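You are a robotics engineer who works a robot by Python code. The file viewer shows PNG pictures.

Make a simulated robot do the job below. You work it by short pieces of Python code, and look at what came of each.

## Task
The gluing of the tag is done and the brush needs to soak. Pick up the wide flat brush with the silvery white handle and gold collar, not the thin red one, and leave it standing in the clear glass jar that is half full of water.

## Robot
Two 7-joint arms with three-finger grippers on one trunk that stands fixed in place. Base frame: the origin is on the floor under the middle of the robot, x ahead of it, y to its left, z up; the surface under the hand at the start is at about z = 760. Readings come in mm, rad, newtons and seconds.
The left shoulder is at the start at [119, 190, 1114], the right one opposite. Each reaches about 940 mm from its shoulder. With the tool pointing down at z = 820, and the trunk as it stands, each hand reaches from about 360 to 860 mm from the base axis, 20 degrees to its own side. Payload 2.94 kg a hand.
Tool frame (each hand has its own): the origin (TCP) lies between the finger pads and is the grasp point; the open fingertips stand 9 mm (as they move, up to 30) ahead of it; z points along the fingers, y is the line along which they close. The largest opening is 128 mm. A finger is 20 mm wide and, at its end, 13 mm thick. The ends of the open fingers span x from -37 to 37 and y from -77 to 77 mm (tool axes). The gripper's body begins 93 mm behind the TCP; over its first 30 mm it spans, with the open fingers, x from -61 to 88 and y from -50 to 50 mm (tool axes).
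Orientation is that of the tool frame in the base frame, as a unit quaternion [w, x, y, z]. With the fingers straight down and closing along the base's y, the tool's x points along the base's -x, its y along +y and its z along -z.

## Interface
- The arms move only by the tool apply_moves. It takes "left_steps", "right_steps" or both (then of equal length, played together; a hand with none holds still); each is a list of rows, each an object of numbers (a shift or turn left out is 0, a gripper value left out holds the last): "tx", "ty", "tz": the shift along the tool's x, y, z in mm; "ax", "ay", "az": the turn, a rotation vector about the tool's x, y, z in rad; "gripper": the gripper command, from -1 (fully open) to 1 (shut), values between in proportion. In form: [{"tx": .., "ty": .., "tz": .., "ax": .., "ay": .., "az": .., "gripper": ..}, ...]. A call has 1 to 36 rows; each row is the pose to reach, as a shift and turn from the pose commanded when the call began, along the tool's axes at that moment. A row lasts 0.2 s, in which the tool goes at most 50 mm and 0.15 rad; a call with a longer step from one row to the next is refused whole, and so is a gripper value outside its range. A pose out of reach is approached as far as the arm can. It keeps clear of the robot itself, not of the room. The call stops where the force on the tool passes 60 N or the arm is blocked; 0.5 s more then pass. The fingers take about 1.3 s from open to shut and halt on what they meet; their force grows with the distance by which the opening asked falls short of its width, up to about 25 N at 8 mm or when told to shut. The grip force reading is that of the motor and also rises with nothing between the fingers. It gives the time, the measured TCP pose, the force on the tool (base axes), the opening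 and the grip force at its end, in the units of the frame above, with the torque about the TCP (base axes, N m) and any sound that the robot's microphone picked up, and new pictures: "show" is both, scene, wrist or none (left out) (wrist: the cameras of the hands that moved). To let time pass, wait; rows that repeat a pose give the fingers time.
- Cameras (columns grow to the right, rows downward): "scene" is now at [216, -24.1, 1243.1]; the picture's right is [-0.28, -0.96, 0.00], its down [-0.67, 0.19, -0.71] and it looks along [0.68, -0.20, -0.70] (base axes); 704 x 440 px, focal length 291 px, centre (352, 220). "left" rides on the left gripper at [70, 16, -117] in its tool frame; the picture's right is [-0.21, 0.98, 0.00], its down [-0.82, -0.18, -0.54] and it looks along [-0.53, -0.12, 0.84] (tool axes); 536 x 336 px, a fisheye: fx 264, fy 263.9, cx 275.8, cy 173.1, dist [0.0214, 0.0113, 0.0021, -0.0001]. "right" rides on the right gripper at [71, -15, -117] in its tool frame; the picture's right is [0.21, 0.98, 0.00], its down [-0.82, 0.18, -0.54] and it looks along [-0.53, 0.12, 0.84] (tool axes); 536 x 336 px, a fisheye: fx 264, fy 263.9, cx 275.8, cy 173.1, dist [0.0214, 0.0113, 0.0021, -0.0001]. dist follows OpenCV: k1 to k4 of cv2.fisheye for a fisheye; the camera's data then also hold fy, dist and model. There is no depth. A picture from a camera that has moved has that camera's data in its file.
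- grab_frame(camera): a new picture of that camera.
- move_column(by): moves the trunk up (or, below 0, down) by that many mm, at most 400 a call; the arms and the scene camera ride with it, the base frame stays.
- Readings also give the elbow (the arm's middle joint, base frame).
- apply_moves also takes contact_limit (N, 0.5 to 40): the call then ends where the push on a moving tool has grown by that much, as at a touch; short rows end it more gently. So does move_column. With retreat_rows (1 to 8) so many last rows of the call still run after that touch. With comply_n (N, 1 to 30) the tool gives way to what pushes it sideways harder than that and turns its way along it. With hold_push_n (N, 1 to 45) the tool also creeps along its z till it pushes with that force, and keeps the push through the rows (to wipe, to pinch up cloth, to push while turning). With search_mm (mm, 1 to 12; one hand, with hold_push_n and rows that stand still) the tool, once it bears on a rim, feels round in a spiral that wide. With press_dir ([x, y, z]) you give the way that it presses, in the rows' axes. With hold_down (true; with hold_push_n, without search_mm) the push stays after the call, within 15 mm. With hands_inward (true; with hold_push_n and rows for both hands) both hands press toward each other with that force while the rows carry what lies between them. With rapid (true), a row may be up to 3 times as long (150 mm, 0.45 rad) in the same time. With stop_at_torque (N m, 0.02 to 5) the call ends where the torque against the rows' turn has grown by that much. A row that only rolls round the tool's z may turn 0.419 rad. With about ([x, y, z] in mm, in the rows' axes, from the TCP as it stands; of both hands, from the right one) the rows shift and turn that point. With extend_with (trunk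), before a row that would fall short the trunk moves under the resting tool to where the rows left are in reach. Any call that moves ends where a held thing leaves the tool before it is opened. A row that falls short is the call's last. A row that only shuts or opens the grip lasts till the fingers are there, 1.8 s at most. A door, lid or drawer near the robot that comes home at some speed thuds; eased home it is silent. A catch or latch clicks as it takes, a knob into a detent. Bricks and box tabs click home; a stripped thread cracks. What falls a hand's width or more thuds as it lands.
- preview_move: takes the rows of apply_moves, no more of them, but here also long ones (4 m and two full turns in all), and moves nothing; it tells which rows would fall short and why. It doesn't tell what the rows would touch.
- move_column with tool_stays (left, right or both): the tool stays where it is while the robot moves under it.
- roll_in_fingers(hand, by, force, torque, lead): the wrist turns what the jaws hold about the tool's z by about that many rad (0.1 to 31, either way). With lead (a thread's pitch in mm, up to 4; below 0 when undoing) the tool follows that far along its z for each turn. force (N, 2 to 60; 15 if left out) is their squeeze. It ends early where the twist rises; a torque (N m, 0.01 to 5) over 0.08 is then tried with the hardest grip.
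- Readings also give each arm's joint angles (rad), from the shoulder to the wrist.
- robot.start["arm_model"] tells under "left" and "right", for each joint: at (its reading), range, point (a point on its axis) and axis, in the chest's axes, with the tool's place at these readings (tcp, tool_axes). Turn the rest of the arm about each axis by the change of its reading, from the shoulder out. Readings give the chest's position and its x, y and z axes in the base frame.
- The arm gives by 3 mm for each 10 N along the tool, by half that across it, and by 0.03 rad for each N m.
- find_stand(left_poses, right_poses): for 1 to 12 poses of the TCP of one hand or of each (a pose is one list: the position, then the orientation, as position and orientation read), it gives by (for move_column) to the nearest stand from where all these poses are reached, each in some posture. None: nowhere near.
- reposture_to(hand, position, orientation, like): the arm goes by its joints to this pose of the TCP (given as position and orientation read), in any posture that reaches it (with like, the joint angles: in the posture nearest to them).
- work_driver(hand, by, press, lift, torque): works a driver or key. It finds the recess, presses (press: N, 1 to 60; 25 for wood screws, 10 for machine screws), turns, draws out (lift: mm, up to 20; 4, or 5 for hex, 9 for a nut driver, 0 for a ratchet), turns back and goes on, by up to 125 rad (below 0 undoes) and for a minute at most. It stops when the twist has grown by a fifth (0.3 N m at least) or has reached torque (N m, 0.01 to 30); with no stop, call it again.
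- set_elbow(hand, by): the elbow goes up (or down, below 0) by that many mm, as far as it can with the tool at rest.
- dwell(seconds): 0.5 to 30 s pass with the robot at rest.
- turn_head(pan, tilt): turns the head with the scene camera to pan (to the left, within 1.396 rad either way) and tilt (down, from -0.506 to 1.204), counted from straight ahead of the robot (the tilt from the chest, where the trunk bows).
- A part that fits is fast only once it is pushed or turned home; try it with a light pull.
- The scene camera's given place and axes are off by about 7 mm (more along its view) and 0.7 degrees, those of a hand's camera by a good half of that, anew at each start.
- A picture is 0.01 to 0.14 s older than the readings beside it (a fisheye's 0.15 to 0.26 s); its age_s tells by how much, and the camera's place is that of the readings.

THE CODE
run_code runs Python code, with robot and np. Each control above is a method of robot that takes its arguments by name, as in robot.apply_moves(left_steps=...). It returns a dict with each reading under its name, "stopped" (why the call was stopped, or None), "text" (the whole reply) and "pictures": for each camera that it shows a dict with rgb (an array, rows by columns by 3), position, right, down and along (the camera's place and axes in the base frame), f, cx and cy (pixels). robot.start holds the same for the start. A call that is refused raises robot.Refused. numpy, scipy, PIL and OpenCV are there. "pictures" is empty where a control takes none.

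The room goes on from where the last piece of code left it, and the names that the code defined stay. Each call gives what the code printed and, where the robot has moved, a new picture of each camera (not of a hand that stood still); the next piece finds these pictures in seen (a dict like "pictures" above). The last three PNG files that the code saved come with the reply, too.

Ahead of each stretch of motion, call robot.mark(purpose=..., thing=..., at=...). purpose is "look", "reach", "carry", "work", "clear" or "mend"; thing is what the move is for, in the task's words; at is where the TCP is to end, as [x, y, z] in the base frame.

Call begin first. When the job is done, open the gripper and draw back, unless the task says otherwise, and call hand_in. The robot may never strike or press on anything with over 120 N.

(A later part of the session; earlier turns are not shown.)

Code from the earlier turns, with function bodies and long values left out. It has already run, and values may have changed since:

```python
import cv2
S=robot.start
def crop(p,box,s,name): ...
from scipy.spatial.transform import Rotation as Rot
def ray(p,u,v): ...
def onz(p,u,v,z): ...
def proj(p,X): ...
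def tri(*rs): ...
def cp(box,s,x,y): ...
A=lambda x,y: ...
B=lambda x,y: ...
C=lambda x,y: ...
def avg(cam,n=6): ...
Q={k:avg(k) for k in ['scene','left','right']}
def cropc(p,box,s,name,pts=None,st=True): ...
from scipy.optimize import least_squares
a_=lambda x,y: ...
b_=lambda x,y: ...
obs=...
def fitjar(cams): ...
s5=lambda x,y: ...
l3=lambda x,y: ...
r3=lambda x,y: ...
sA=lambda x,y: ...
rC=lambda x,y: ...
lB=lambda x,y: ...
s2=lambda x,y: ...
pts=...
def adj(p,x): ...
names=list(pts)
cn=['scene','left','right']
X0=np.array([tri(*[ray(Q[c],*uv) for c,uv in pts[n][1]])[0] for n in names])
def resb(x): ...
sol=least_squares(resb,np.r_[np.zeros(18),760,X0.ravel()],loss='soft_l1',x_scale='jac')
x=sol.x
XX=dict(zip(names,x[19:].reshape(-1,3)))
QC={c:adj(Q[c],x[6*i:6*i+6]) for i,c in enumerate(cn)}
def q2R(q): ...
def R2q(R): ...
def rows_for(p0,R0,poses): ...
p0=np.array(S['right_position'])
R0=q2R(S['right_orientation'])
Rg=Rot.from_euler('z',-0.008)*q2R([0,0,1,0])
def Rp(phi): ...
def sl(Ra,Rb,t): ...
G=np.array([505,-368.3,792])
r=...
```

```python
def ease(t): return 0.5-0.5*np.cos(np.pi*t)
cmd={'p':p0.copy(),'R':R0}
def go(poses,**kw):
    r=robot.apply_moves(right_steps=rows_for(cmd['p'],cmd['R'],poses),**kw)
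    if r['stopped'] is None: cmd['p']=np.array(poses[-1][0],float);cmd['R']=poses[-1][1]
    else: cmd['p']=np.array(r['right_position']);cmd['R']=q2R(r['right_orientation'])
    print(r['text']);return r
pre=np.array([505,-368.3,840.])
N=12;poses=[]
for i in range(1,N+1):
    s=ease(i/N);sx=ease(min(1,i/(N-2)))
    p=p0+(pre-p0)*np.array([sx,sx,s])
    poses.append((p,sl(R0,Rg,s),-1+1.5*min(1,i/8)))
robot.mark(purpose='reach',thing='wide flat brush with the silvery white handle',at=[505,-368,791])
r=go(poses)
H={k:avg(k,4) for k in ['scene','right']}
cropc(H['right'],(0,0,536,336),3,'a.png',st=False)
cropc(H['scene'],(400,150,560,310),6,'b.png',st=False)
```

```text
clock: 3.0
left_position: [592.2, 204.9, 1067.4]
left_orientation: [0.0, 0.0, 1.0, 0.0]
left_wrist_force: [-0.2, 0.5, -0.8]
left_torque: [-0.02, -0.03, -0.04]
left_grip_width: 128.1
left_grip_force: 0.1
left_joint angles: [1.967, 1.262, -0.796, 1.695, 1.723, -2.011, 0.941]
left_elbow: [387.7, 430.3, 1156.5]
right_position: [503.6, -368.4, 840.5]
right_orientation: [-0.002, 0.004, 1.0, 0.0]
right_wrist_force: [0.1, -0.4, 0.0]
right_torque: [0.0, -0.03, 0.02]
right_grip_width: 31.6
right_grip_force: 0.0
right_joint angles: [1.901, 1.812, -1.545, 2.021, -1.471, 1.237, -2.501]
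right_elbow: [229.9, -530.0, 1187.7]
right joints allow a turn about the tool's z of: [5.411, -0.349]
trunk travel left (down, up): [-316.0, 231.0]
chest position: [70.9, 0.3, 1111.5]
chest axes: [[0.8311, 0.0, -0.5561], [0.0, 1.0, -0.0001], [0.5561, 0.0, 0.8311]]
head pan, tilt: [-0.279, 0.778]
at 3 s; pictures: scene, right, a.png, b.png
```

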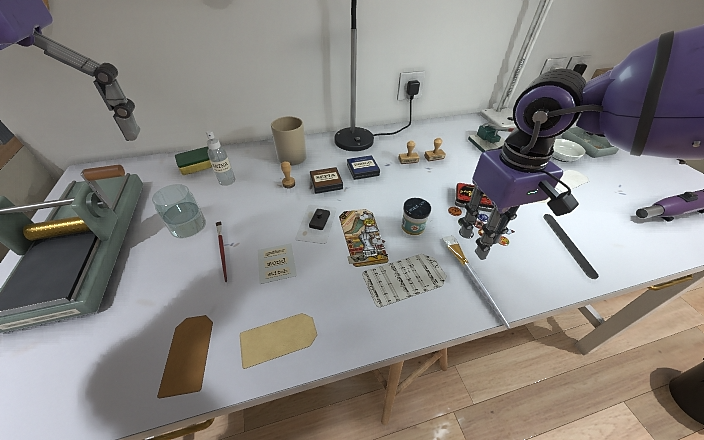

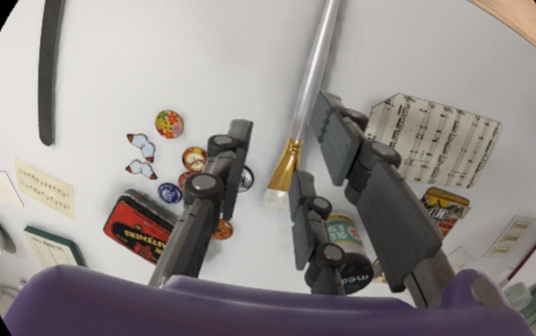

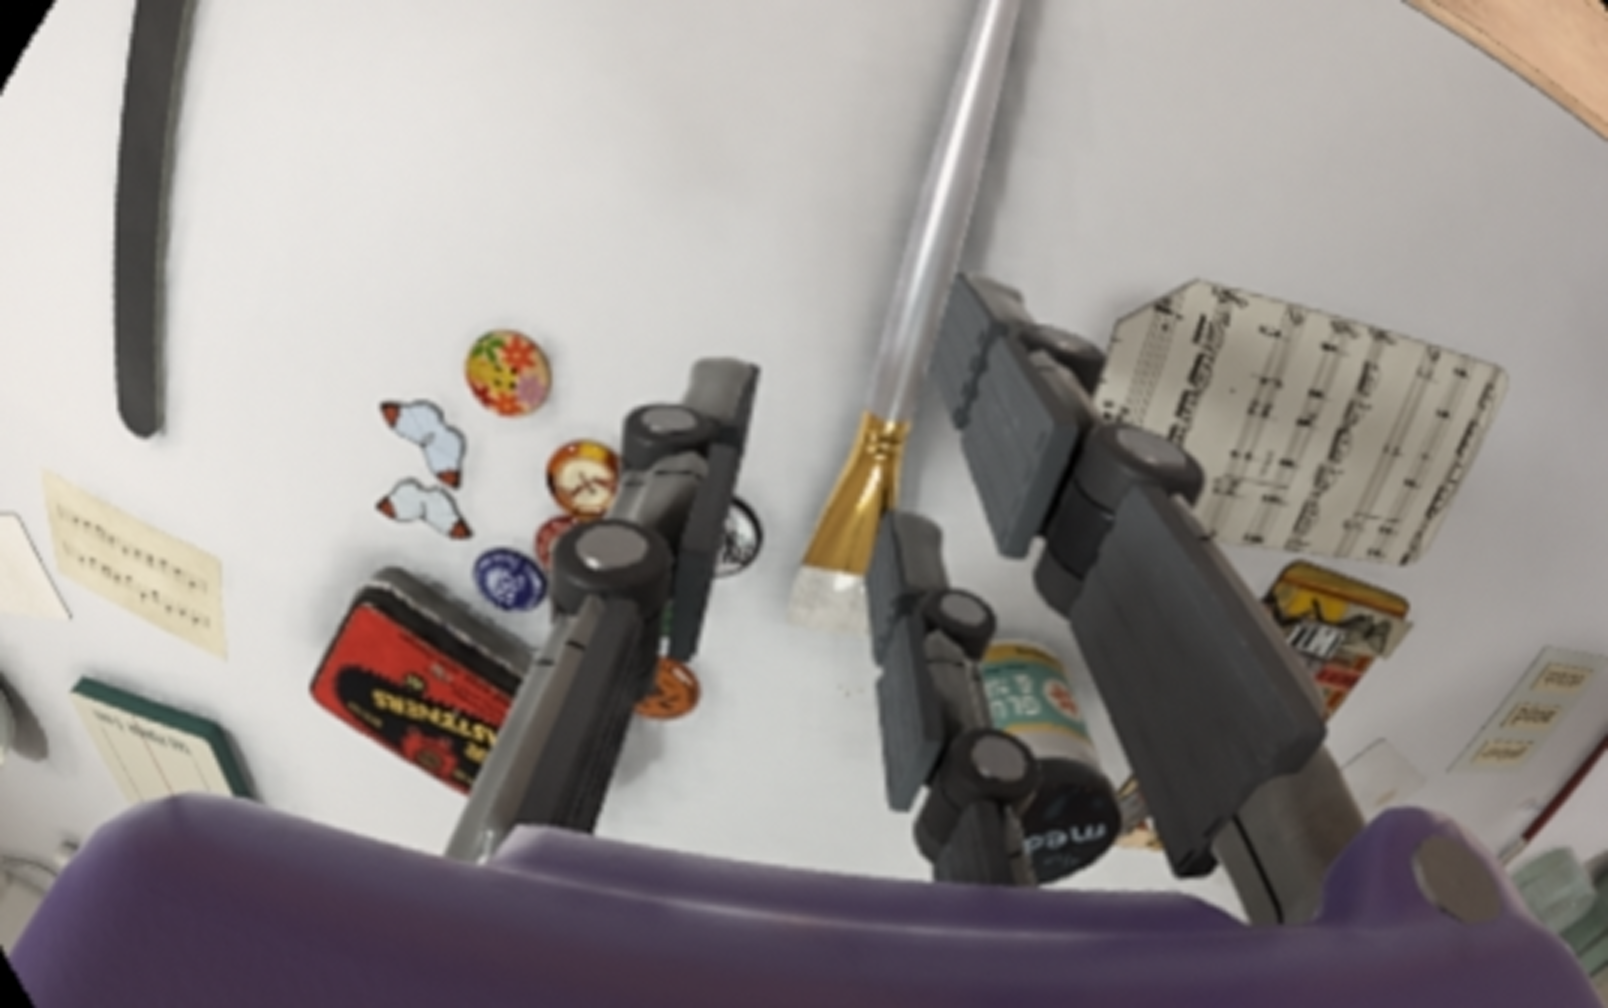

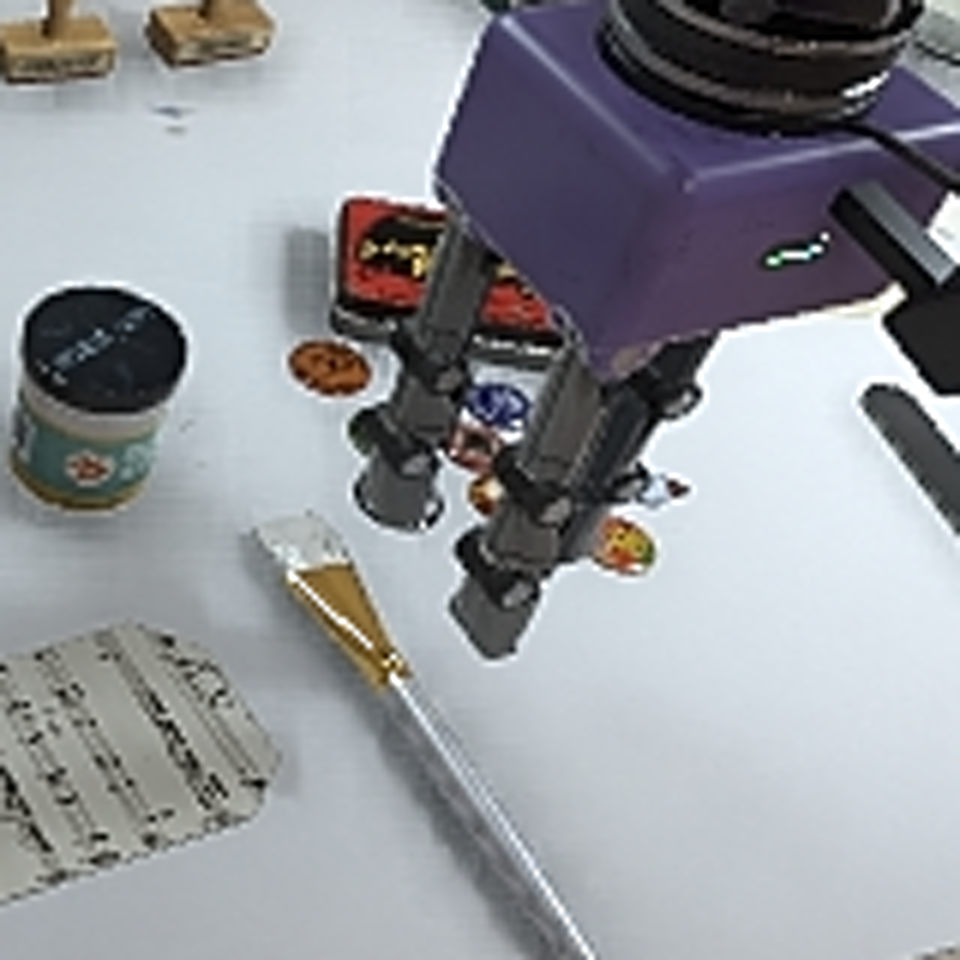

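```python
xs=sol.x.copy()
def corr(p,cam,Rtool=None):
    if cam=='scene': return adj(p,xs[0:6])
    if cam=='left': return adj(p,xs[6:12])
    # right: error rides with the camera
    M0=np.stack([Q['right'][k] for k in ['right','down','along']],1);M=np.stack([p[k] for k in ['right','down','along']],1);D=M@M0.T
    return adj(p,np.r_[D@xs[12:15],D@xs[15:18]])
H2={k:corr(avg(k,4),k) for k in ['scene','right','left']}
print('change between stills',np.abs(cv2.GaussianBlur(H2['right']['rgb'],(5,5),0).astype(int)-cv2.GaussianBlur(H['right']['rgb'],(5,5),0)).max())
cropc(H2['scene'],(425,225,535,335),9,'a.png')
cropc(H2['right'],(220,0,380,220),5,'b.png')
cropc(H2['left'],(0,40,100,180),7,'c.png')
for n,uv in [('multi',(508,373)),('blue',(510,580))]:
    print(n,onz(H2['right'],*cp((0,0),3,*uv),762),XX[n])
```

```text
change between stills 5
multi [ 524.98  -455.636  762.   ] [ 525.354 -455.526  762.044]
blue [ 598.658 -455.58   762.   ] [ 599.041 -455.525  761.85 ]
at 3 s; pictures: a.png, b.png, c.png
```

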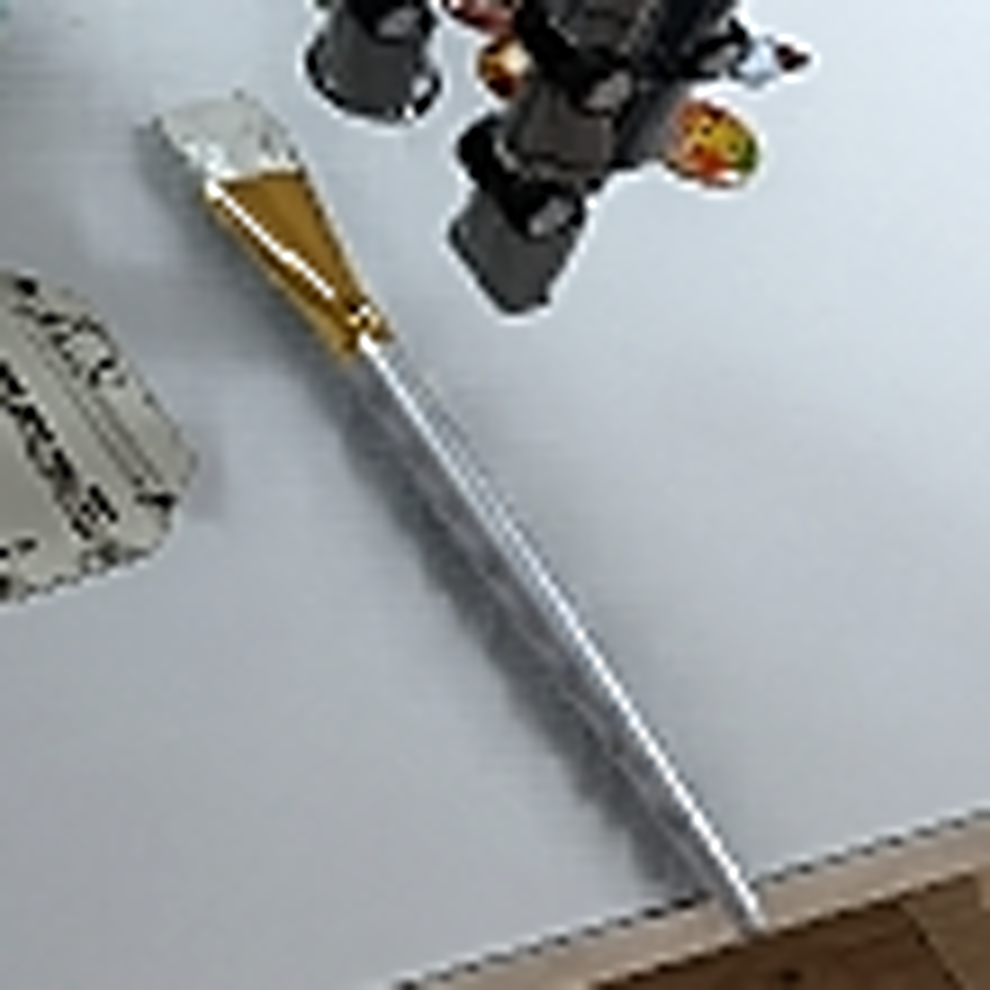

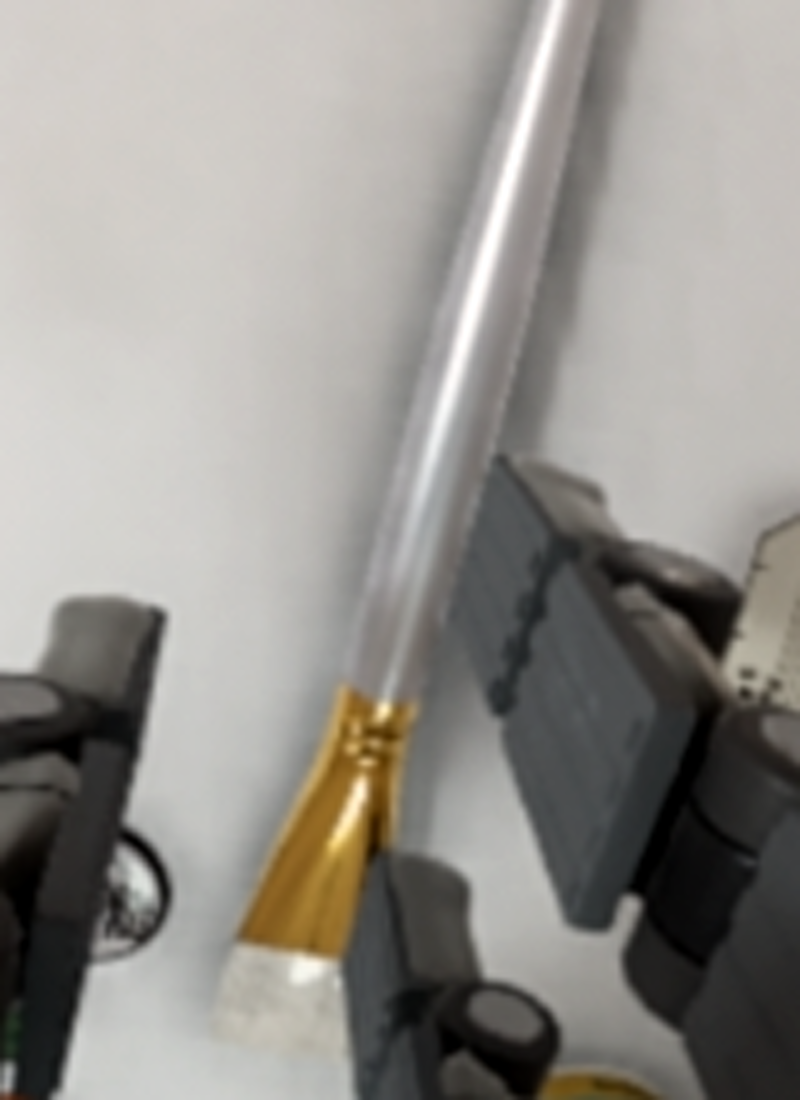

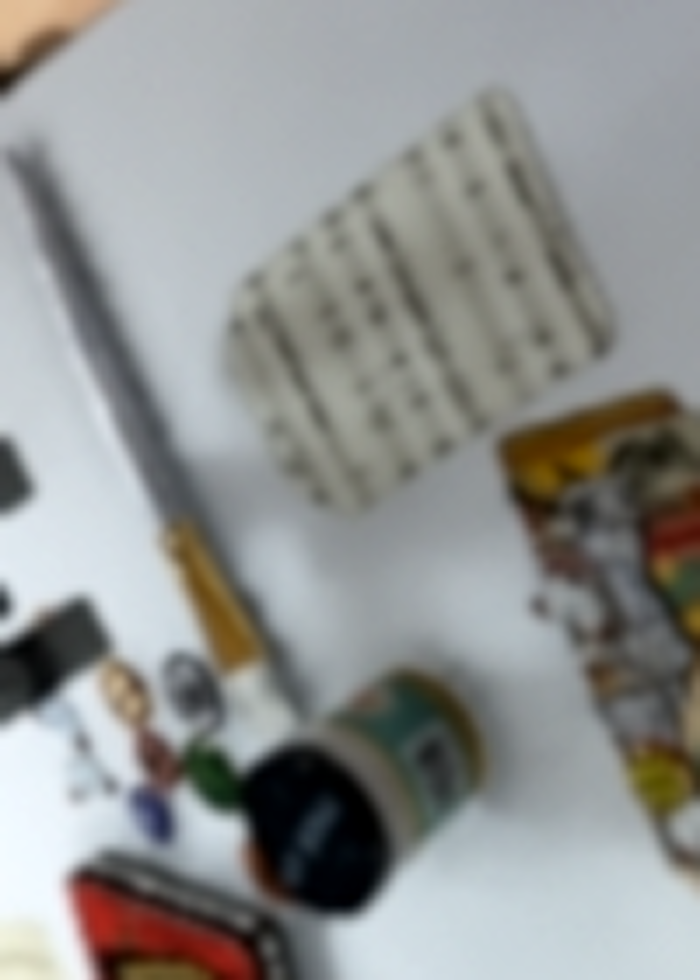

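```python
a9=lambda x,y:cp((425,225),9,x,y); b5=lambda x,y:cp((220,0),5,x,y); c7=lambda x,y:cp((0,40),7,x,y)
print('collar',tri(ray(H2['scene'],*a9(366,345)),ray(H2['right'],*b5(379,697)),ray(H2['left'],*c7(176,530))))
print('front',tri(ray(H2['scene'],*a9(255,178)),ray(H2['left'],*c7(243,668))), onz(H2['right'],*b5(298,950),767))
print('end',tri(ray(H2['scene'],*a9(757,930)),ray(H2['left'],*c7(14,152))),onz(H2['scene'],*a9(757,930),765))
print('tip',onz(H2['scene'],*a9(200,105),766),onz(H2['right'],*b5(280,1052),766))
for l,rr in [((532,2),(603,10)),((478,180),(566,200)),((425,350),(517,375)),((372,560),(455,580)),((340,688),(418,705))]:
    a=onz(H2['right'],*b5(*l),766);b=onz(H2['right'],*b5(*rr),766);print((a+b)/2,np.linalg.norm(a-b))
print('edge',onz(H2['scene'],*a9(400,987),761),onz(H2['scene'],*a9(985,815),761))
# fingertip corners in the tool frame
Rt=q2R(r['right_orientation']);pt=np.array(r['right_position'])
for uv,yy in [((497,455),15.8),((445,622),15.8),((383,852),15.8),((165,608),-15.8)]:
    o,d=ray(H2['right'],*b5(*uv));o=Rt.inv().apply(o-pt);d=Rt.inv().apply(d)
    print([ (o+d*(xx-o[0])/d[0]).round(1) for xx in (37,17,10,-17)])
```

```text
collar (array([ 510.77 , -351.557,  760.204]), [np.float64(14.204143251299136), np.float64(8.356894311112962), np.float64(6.8493486410382)])
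front (array([ 562.753, -364.012,  748.096]), [np.float64(9.570223204931237), np.float64(9.570223204931215)]) [ 568.19  -351.838  767.   ]
end (array([ 368.783, -367.589,  741.953]), [np.float64(11.176958692707435), np.float64(11.176958692707723)]) [ 353.465 -341.918  765.   ]
tip [ 564.574 -341.952  766.   ] [ 593.357 -349.927  766.   ]
[ 406.862 -348.384  766.   ] 10.02238559096712
[ 434.346 -348.105  766.   ] 12.938972770694148
[ 460.901 -348.932  766.   ] 14.151175753183464
[ 494.559 -349.332  766.   ] 13.415917546823454
[ 516.827 -349.445  766.   ] 13.100594550377636
edge [ 362.971 -274.108  761.   ] [ 362.484 -401.88   761.   ]
[array([37. , 19.4, 41.7]), array([ 17. ,  39.2, 132.4]), array([ 10. ,  46.2, 164.1]), array([-17. ,  72.9, 286.5])]
[array([ 37. ,   5.2, -22.2]), array([17. , 16.9, 32.4]), array([10. , 21.1, 51.5]), array([-17. ,  37. , 125.2])]
[array([ 37. ,  -2.5, -59. ]), array([ 17. ,   5. , -25.2]), array([ 10. ,   7.6, -13.4]), array([-17. ,  17.7,  32.2])]
[array([ 37. , -16.5, -31. ]), array([ 17. , -17. ,  18.6]), array([ 10. , -17.1,  36. ]), array([-17. , -17.7, 102.9])]
at 3 s; pictures: none, as the robot has not moved
```

```python
print({k:H2[k]['age_s'] for k in H2})
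r=robot.dwell(seconds=0.5);print(r['clock'],r['right_position'],r['right_wrist_force'])
H3={k:corr(avg(k,4),k) for k in ['scene','right','left']}
cropc(H3['scene'],(425,225,535,345),8,'a.png')
cropc(H3['right'],(220,0,380,220),5,'b.png')
cropc(H3['left'],(0,30,100,170),7,'c.png')
```

```text
{'scene': 0.037, 'right': 0.208, 'left': 0.194}
3.7 [503.4, -368.6, 840.4] [-0.2, 0.3, -0.7]
at 4 s; pictures: scene, a.png, b.png, c.png
```

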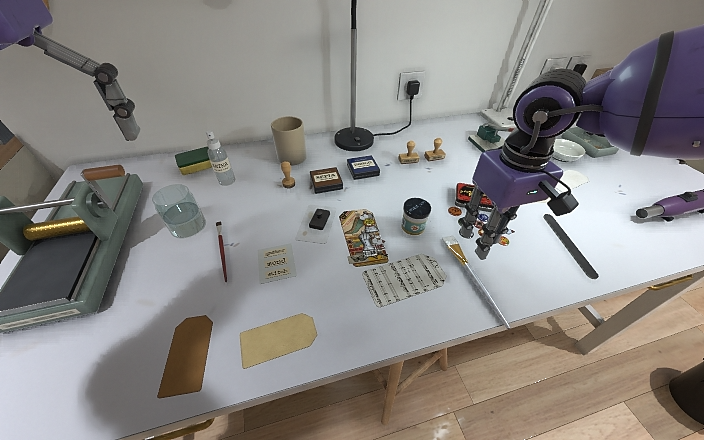

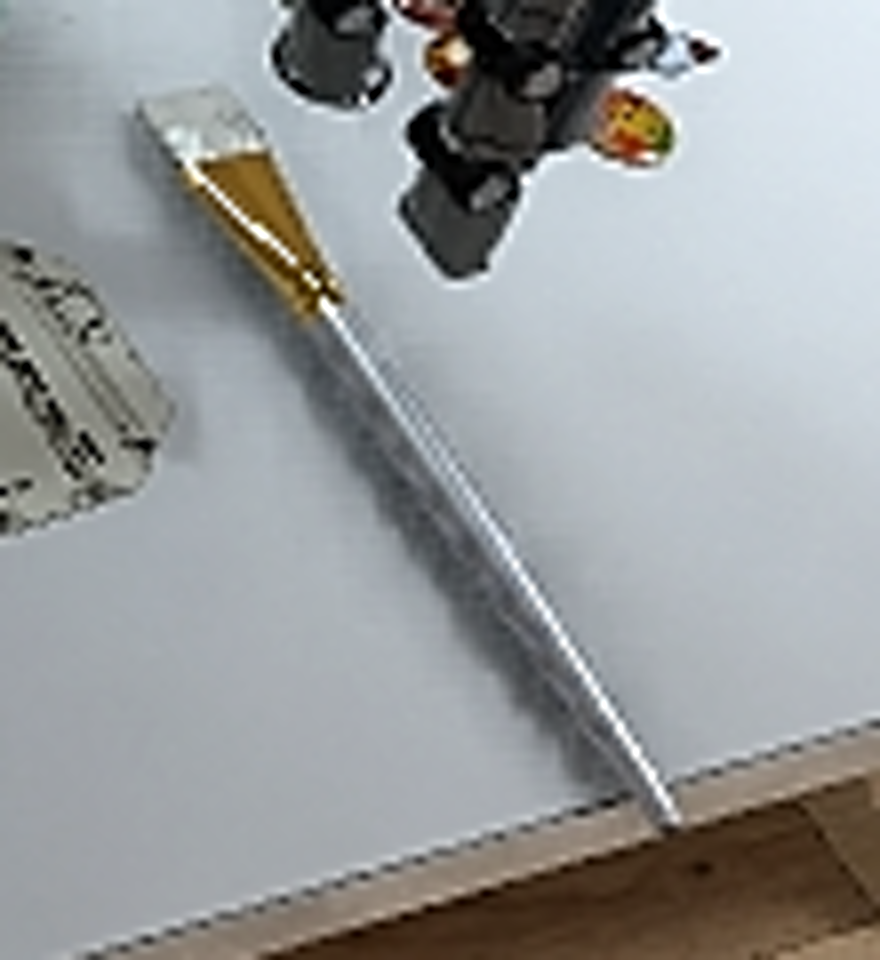

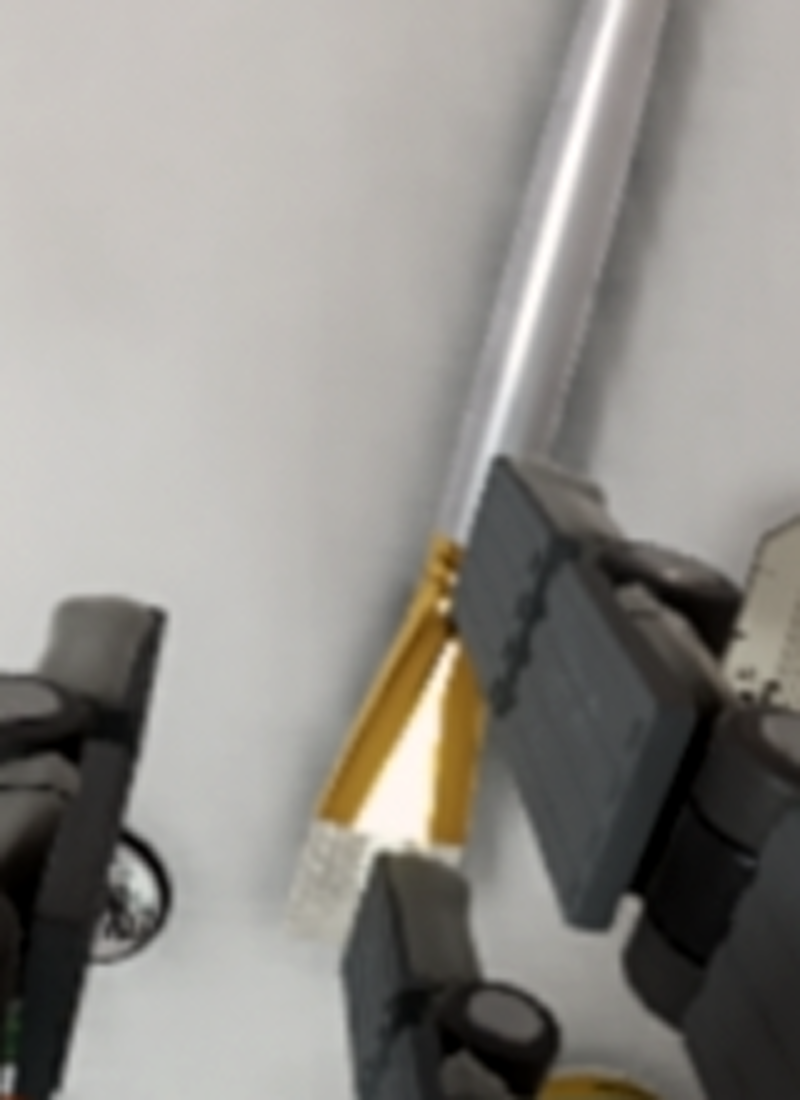

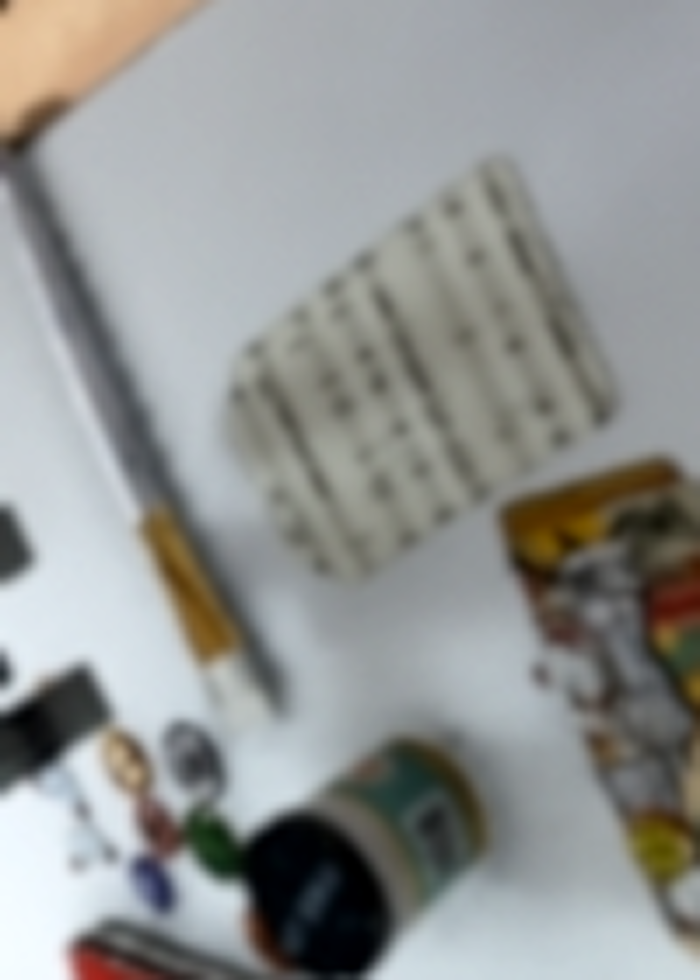

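```python
a8=lambda x,y:cp((425,225),8,x,y); c7=lambda x,y:cp((0,30),7,x,y)
print('collar',tri(ray(H3['scene'],*a8(327,310)),ray(H3['left'],*c7(154,518))),onz(H3['scene'],*a8(327,310),767))
print('front',tri(ray(H3['scene'],*a8(225,161)),ray(H3['left'],*c7(222,656)),ray(H3['right'],*b5(392,836))))
print('end',onz(H3['scene'],*a8(674,829),766))
print('tip',onz(H3['scene'],*a8(180,93),767),onz(H3['right'],*b5(287,935),767))
for l,rr in [((580,2),(668,12)),((533,150),(630,172)),((488,300),(587,325)),((460,420),(552,445))]:
    a=onz(H3['right'],*b5(*l),767);b=onz(H3['right'],*b5(*rr),767);print((a+b)/2,np.linalg.norm(a-b))
G=np.array([415,-340.3,792])
for phi in [90,75,60]:
    top=np.array([749,199,1035])-Rp(phi).apply([0,0,26])
    poses=[(G+[0,0,30],Rg),(G,Rg),(G+[0,0,80],Rg)]+[((G+[0,0,80])*(1-t)+top*t,sl(Rg,Rp(phi),t)) for t in [.25,.5,.75,1]]+[(top-[0,0,115],Rp(phi))]
    print(phi,robot.preview_move(right_steps=rows_for(cmd['p'],cmd['R'],poses))['text'])
```

```text
collar (array([ 489.293, -341.564,  767.169]), [np.float64(0.17666555408296844), np.float64(0.176665554083159)]) [ 489.553 -341.847  767.   ]
front (array([ 539.927, -341.393,  767.243]), [np.float64(0.6840680078452894), np.float64(0.6442771998663285), np.float64(1.1872043418491318)])
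end [ 352.795 -341.254  766.   ]
tip [ 563.972 -342.03   767.   ] [ 565.342 -354.492  767.   ]
[ 404.804 -340.859  767.   ] 12.555324606233091
[ 428.002 -341.093  767.   ] 14.294356320825592
[ 451.126 -341.527  767.   ] 15.073477246991253
[ 469.841 -341.317  767.   ] 14.492799532924629
90 every row is in reach
75 every row is in reach
60 every row is in reach
at 4 s; pictures: scene
```

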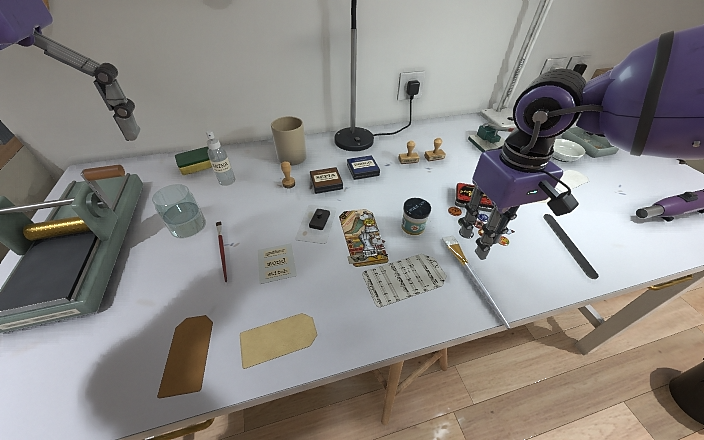

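```python
G=np.array([418,-341.0,792.5]);Rg=Rot.from_euler('z',-0.005)*q2R([0,0,1,0])
def bez(ctrl,t):
    c=[np.array(q,float) for q in ctrl]
    while len(c)>1: c=[a*(1-t)+b*t for a,b in zip(c[:-1],c[1:])]
    return c[0]
ps=cmd['p'].copy();Rs=cmd['R']
N=10;poses=[]
for i in range(1,N+1):
    sx=ease(min(1,i/6));sz=ease(i/N)**1.6
    poses.append((ps+(G-ps)*np.array([sx,sx,sz]),sl(Rs,Rg,sx),None))
print(np.array([p[0] for p in poses]))
robot.mark(purpose='reach',thing='wide flat brush with the silvery white handle',at=G.tolist())
r=go(poses)
H4={k:corr(avg(k,3),k) for k in ['scene','right']}
cropc(H4['right'],(150,0,450,260),4,'a.png')
cropc(H4['scene'],(425,225,545,345),8,'b.png')
```

```text
[[ 499.172 -366.471  839.875]
 [ 483.25  -361.475  838.892]
 [ 461.5   -354.65   836.205]
 [ 439.75  -347.825  831.327]
 [ 423.828 -342.829  824.331]
 [ 418.    -341.     815.892]
 [ 418.    -341.     807.167]
 [ 418.    -341.     799.547]
 [ 418.    -341.     794.346]
 [ 418.    -341.     792.5  ]]
clock: 6.0
left_position: [592.3, 204.7, 1067.7]
left_orientation: [0.0, 0.0, 1.0, 0.0]
left_wrist_force: [-0.9, -0.8, -0.3]
left_torque: [0.01, 0.01, 0.0]
left_grip_width: 128.1
left_grip_force: 0.1
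left_joint angles: [1.967, 1.262, -0.796, 1.695, 1.723, -2.011, 0.941]
left_elbow: [387.7, 430.3, 1156.5]
right_position: [418.1, -340.9, 794.8]
right_orientation: [-0.003, 0.004, 1.0, 0.0]
right_wrist_force: [0.2, -0.2, 0.1]
right_torque: [0.03, -0.01, 0.02]
right_grip_width: 31.6
right_grip_force: 0.1
right_joint angles: [1.759, 1.902, -1.576, 2.299, -1.648, 1.091, -2.3]
right_elbow: [195.9, -535.3, 1191.2]
right joints allow a turn about the tool's z of: [5.236, -0.698]
trunk travel left (down, up): [-316.0, 231.0]
chest position: [71.0, 0.2, 1111.6]
chest axes: [[0.8311, 0.0, -0.5561], [0.0, 1.0, 0.0], [0.5561, 0.0, 0.8311]]
head pan, tilt: [-0.279, 0.778]
at 6 s; pictures: scene, right, a.png, b.png
```

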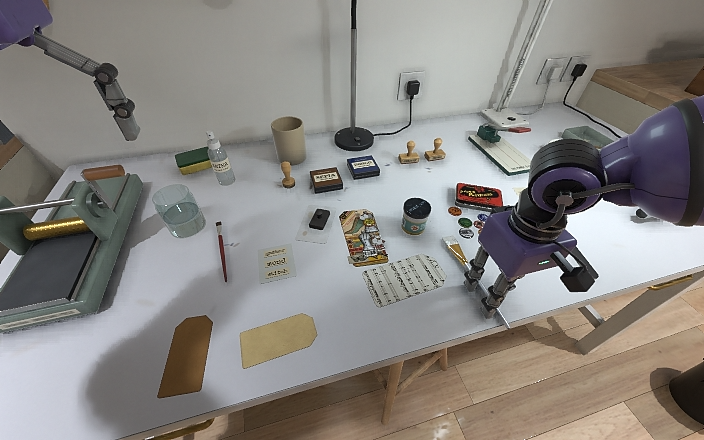

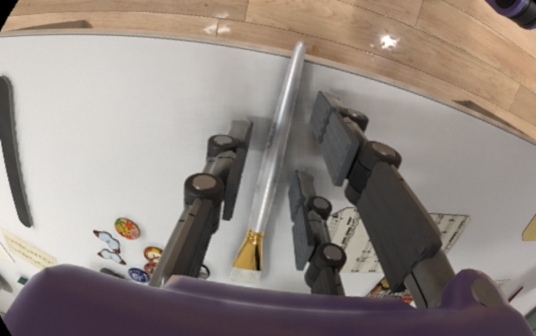

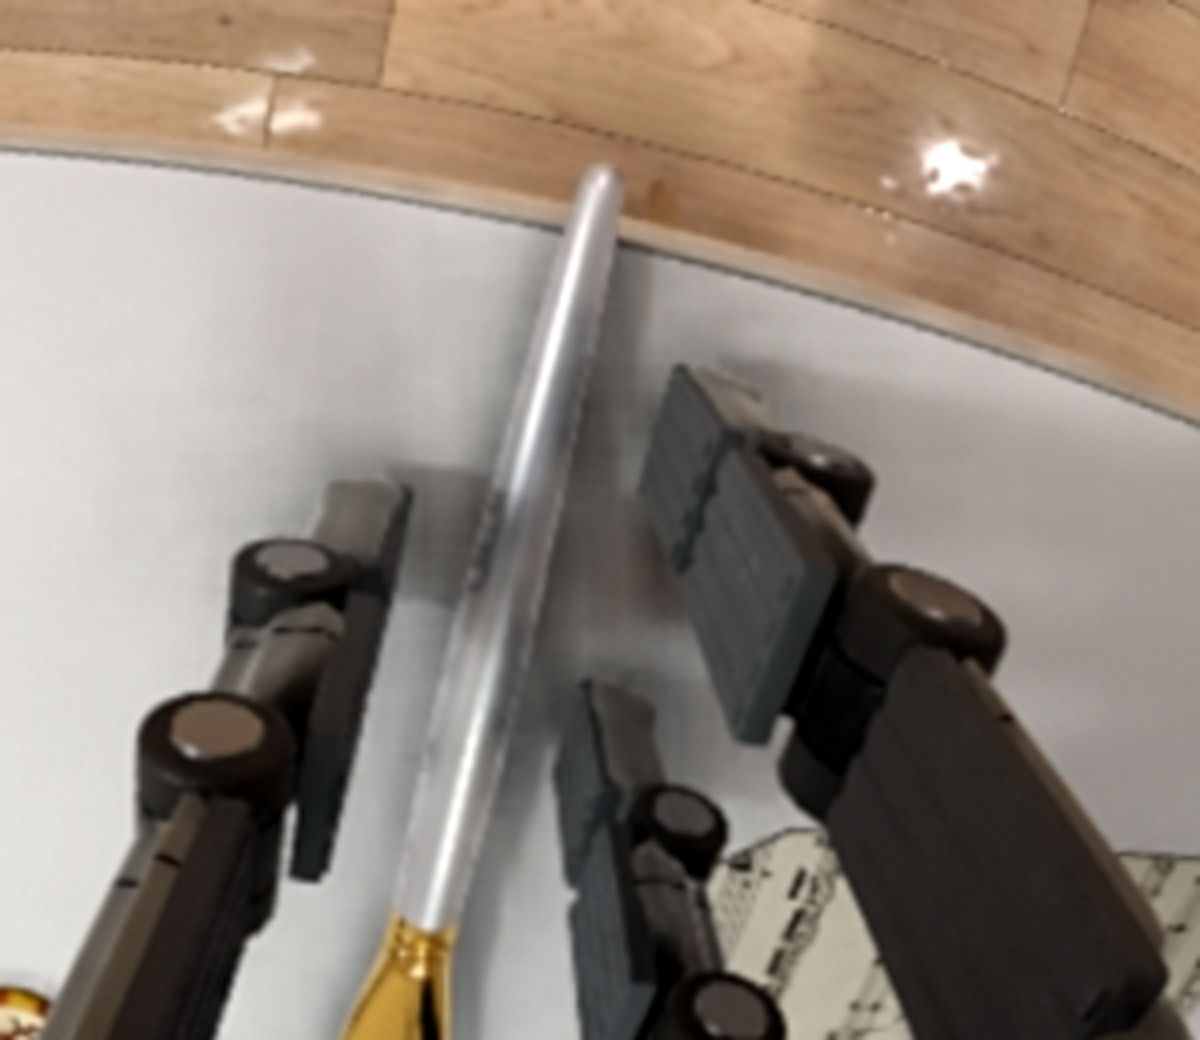

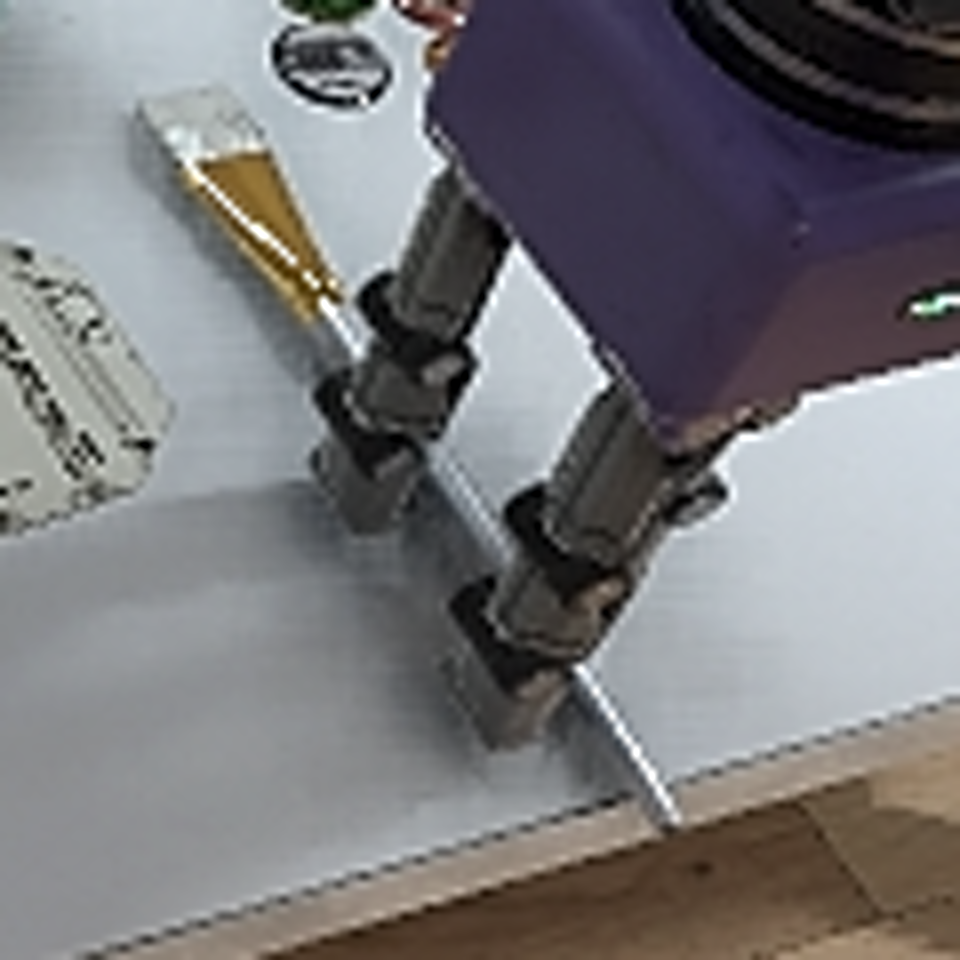

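```python
G2=G-[0,0,2.2]
r=go([(G2,Rg,None),(G2,Rg,1.0),(G2,Rg,1.0)])
H5={k:corr(avg(k,3),k) for k in ['scene','right']}
cropc(H5['right'],(150,0,450,290),3,'a.png')
cropc(H5['scene'],(425,225,545,345),8,'b.png')
```

```text
clock: 7.0
left_position: [592.3, 204.8, 1067.7]
left_orientation: [0.0, 0.0, 1.0, 0.0]
left_wrist_force: [0.7, -0.6, -0.1]
left_mean force: [0.61, -0.1, 0.11]
left_torque: [0.0, -0.02, 0.01]
left_grip_width: 128.1
left_grip_force: 0.1
left_joint angles: [1.967, 1.262, -0.796, 1.695, 1.723, -2.012, 0.941]
left_elbow: [387.7, 430.3, 1156.5]
right_position: [418.3, -342.7, 791.1]
right_orientation: [-0.003, -0.001, 1.0, -0.001]
right_wrist_force: [0.6, 0.2, -0.4]
right_mean force: [-0.05, -0.05, -0.13]
right_torque: [-0.01, 0.01, 0.01]
right_grip_width: 12.8
right_grip_force: 24.9
right_joint angles: [1.752, 1.899, -1.58, 2.295, -1.653, 1.084, -2.309]
right_elbow: [195.0, -537.6, 1192.3]
right joints allow a turn about the tool's z of: [5.236, -0.698]
trunk travel left (down, up): [-316.0, 231.0]
chest position: [71.0, 0.2, 1111.6]
chest axes: [[0.8311, 0.0, -0.5561], [0.0, 1.0, 0.0], [0.5561, 0.0, 0.8311]]
head pan, tilt: [-0.279, 0.778]
at 7 s; pictures: scene, right, a.png, b.png
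```

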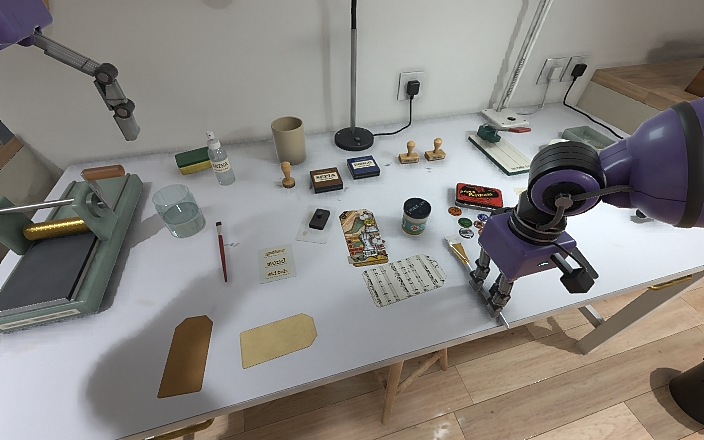

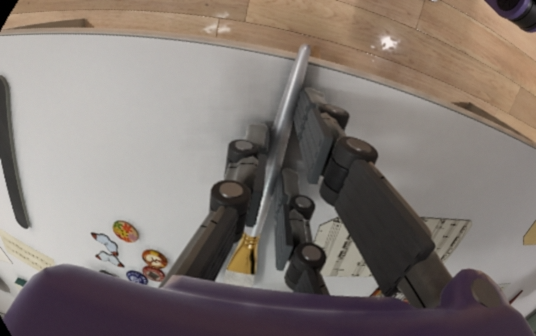

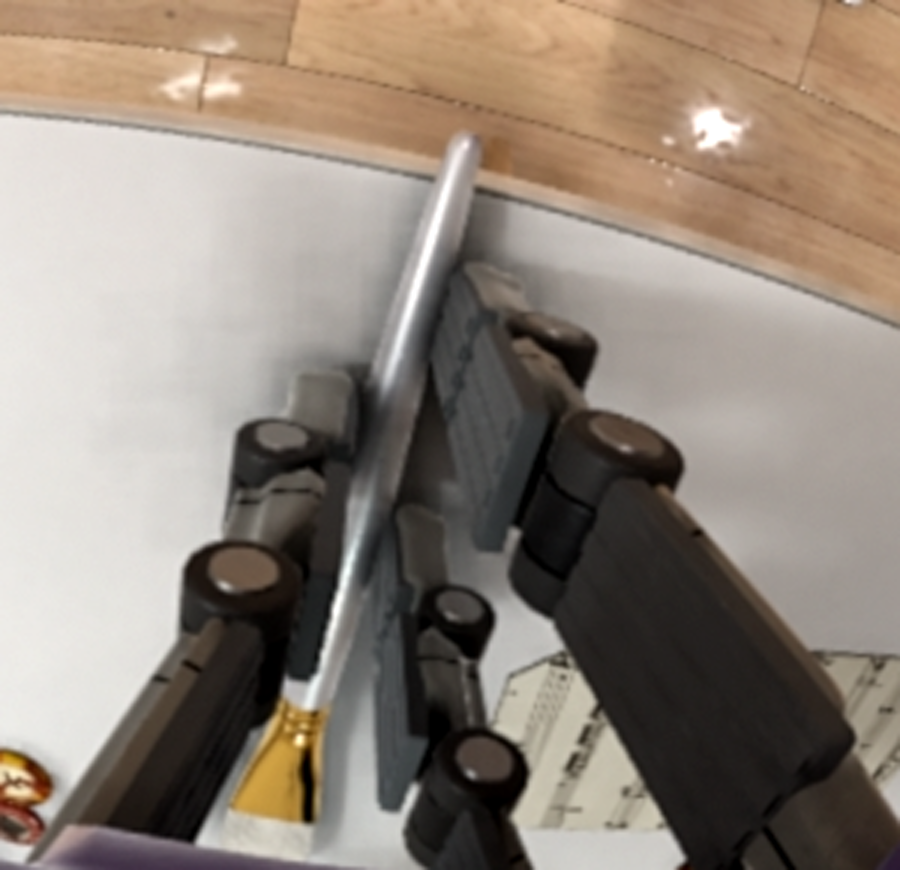

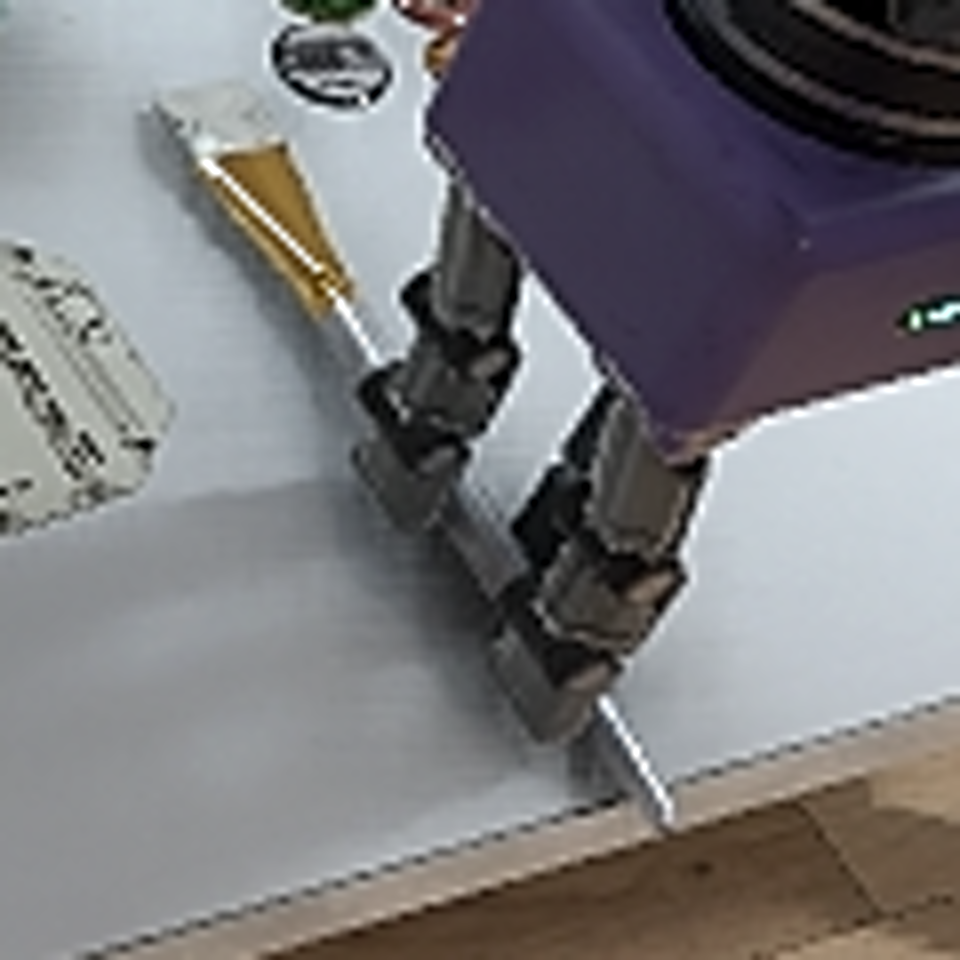

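```python
Rt=q2R(r['right_orientation']);pt=np.array(r['right_position'])
T=lambda X:Rt.inv().apply(X-pt)
r3b=lambda x,y:cp((150,0),3,x,y)
e,ee=tri(ray(H5['scene'],*a8(668,830)),ray(H5['right'],*r3b(468,132)));print('end',e,ee,T(e),T(onz(H5['right'],*r3b(468,132),766.5)))
c,ee=tri(ray(H5['scene'],*a8(336,302)),ray(H5['right'],*r3b(302,706)));print('collar',c,ee,T(c))
f,ee=tri(ray(H5['scene'],*a8(241,152)),ray(H5['right'],*r3b(274,818)));print('front',f,ee,T(f),T(onz(H5['scene'],*a8(241,152),768)))
print('tip',T(onz(H5['scene'],*a8(197,88),767)))
print('crank',tri(ray(QC['scene'],*cp((0,0),2,248,341)),ray(QC['left'],*cp((0,0),3,1000,606))))
print('lamp base',onz(QC['scene'],354,137,780))
robot.mark(purpose='look',thing='clear glass jar and the way to it',at=G2.tolist())
rr=robot.turn_head(pan=0.08,tilt=0.42)
def corr(p,cam):
    i=cn.index(cam)
    M0=np.stack([Q[cam][k] for k in ['right','down','along']],1);M=np.stack([p[k] for k in ['right','down','along']],1);D=M@M0.T
    return adj(p,np.r_[D@xs[6*i:6*i+3],D@xs[6*i+3:6*i+6]])
H6={k:corr(avg(k,3),k) for k in ['scene','left']}
J=np.array([749.45,198.67])
def circ(c,R,z,n=24): a=np.linspace(0,2*np.pi,n,endpoint=False);return np.stack([c[0]+R*np.cos(a),c[1]+R*np.sin(a),np.full(n,z)],1)
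jp=np.r_[circ(J,33,854.7),circ(J,34.6,802.6)]
cropc(H6['scene'],(0,0,704,440),2,'a.png',jp,st=False)
cropc(H6['left'],(252,125,332,205),8,'b.png',jp)
```

```text
end [ 353.042 -339.2    766.826] [np.float64(0.33884284880146237), np.float64(0.3388428488013831)] [65.104  3.679 24.658] [64.761  3.819 24.982]
collar [ 490.633 -344.298  769.538] [np.float64(0.950142899563201), np.float64(0.9501428995635492)] [-72.458  -1.7    21.131]
front [ 539.094 -345.321  770.735] [np.float64(0.6503215795354869), np.float64(0.6503215795352106)] [-120.908   -2.823   19.645] [-122.149   -4.057   22.375]
tip [-146.211   -4.809   23.233]
crank (array([745.299, 247.967, 924.604]), [np.float64(0.5398557682174195), np.float64(0.5398557682176173)])
lamp base [ 998.141 -257.987  780.   ]
at 8 s; pictures: scene, a.png, b.png
```

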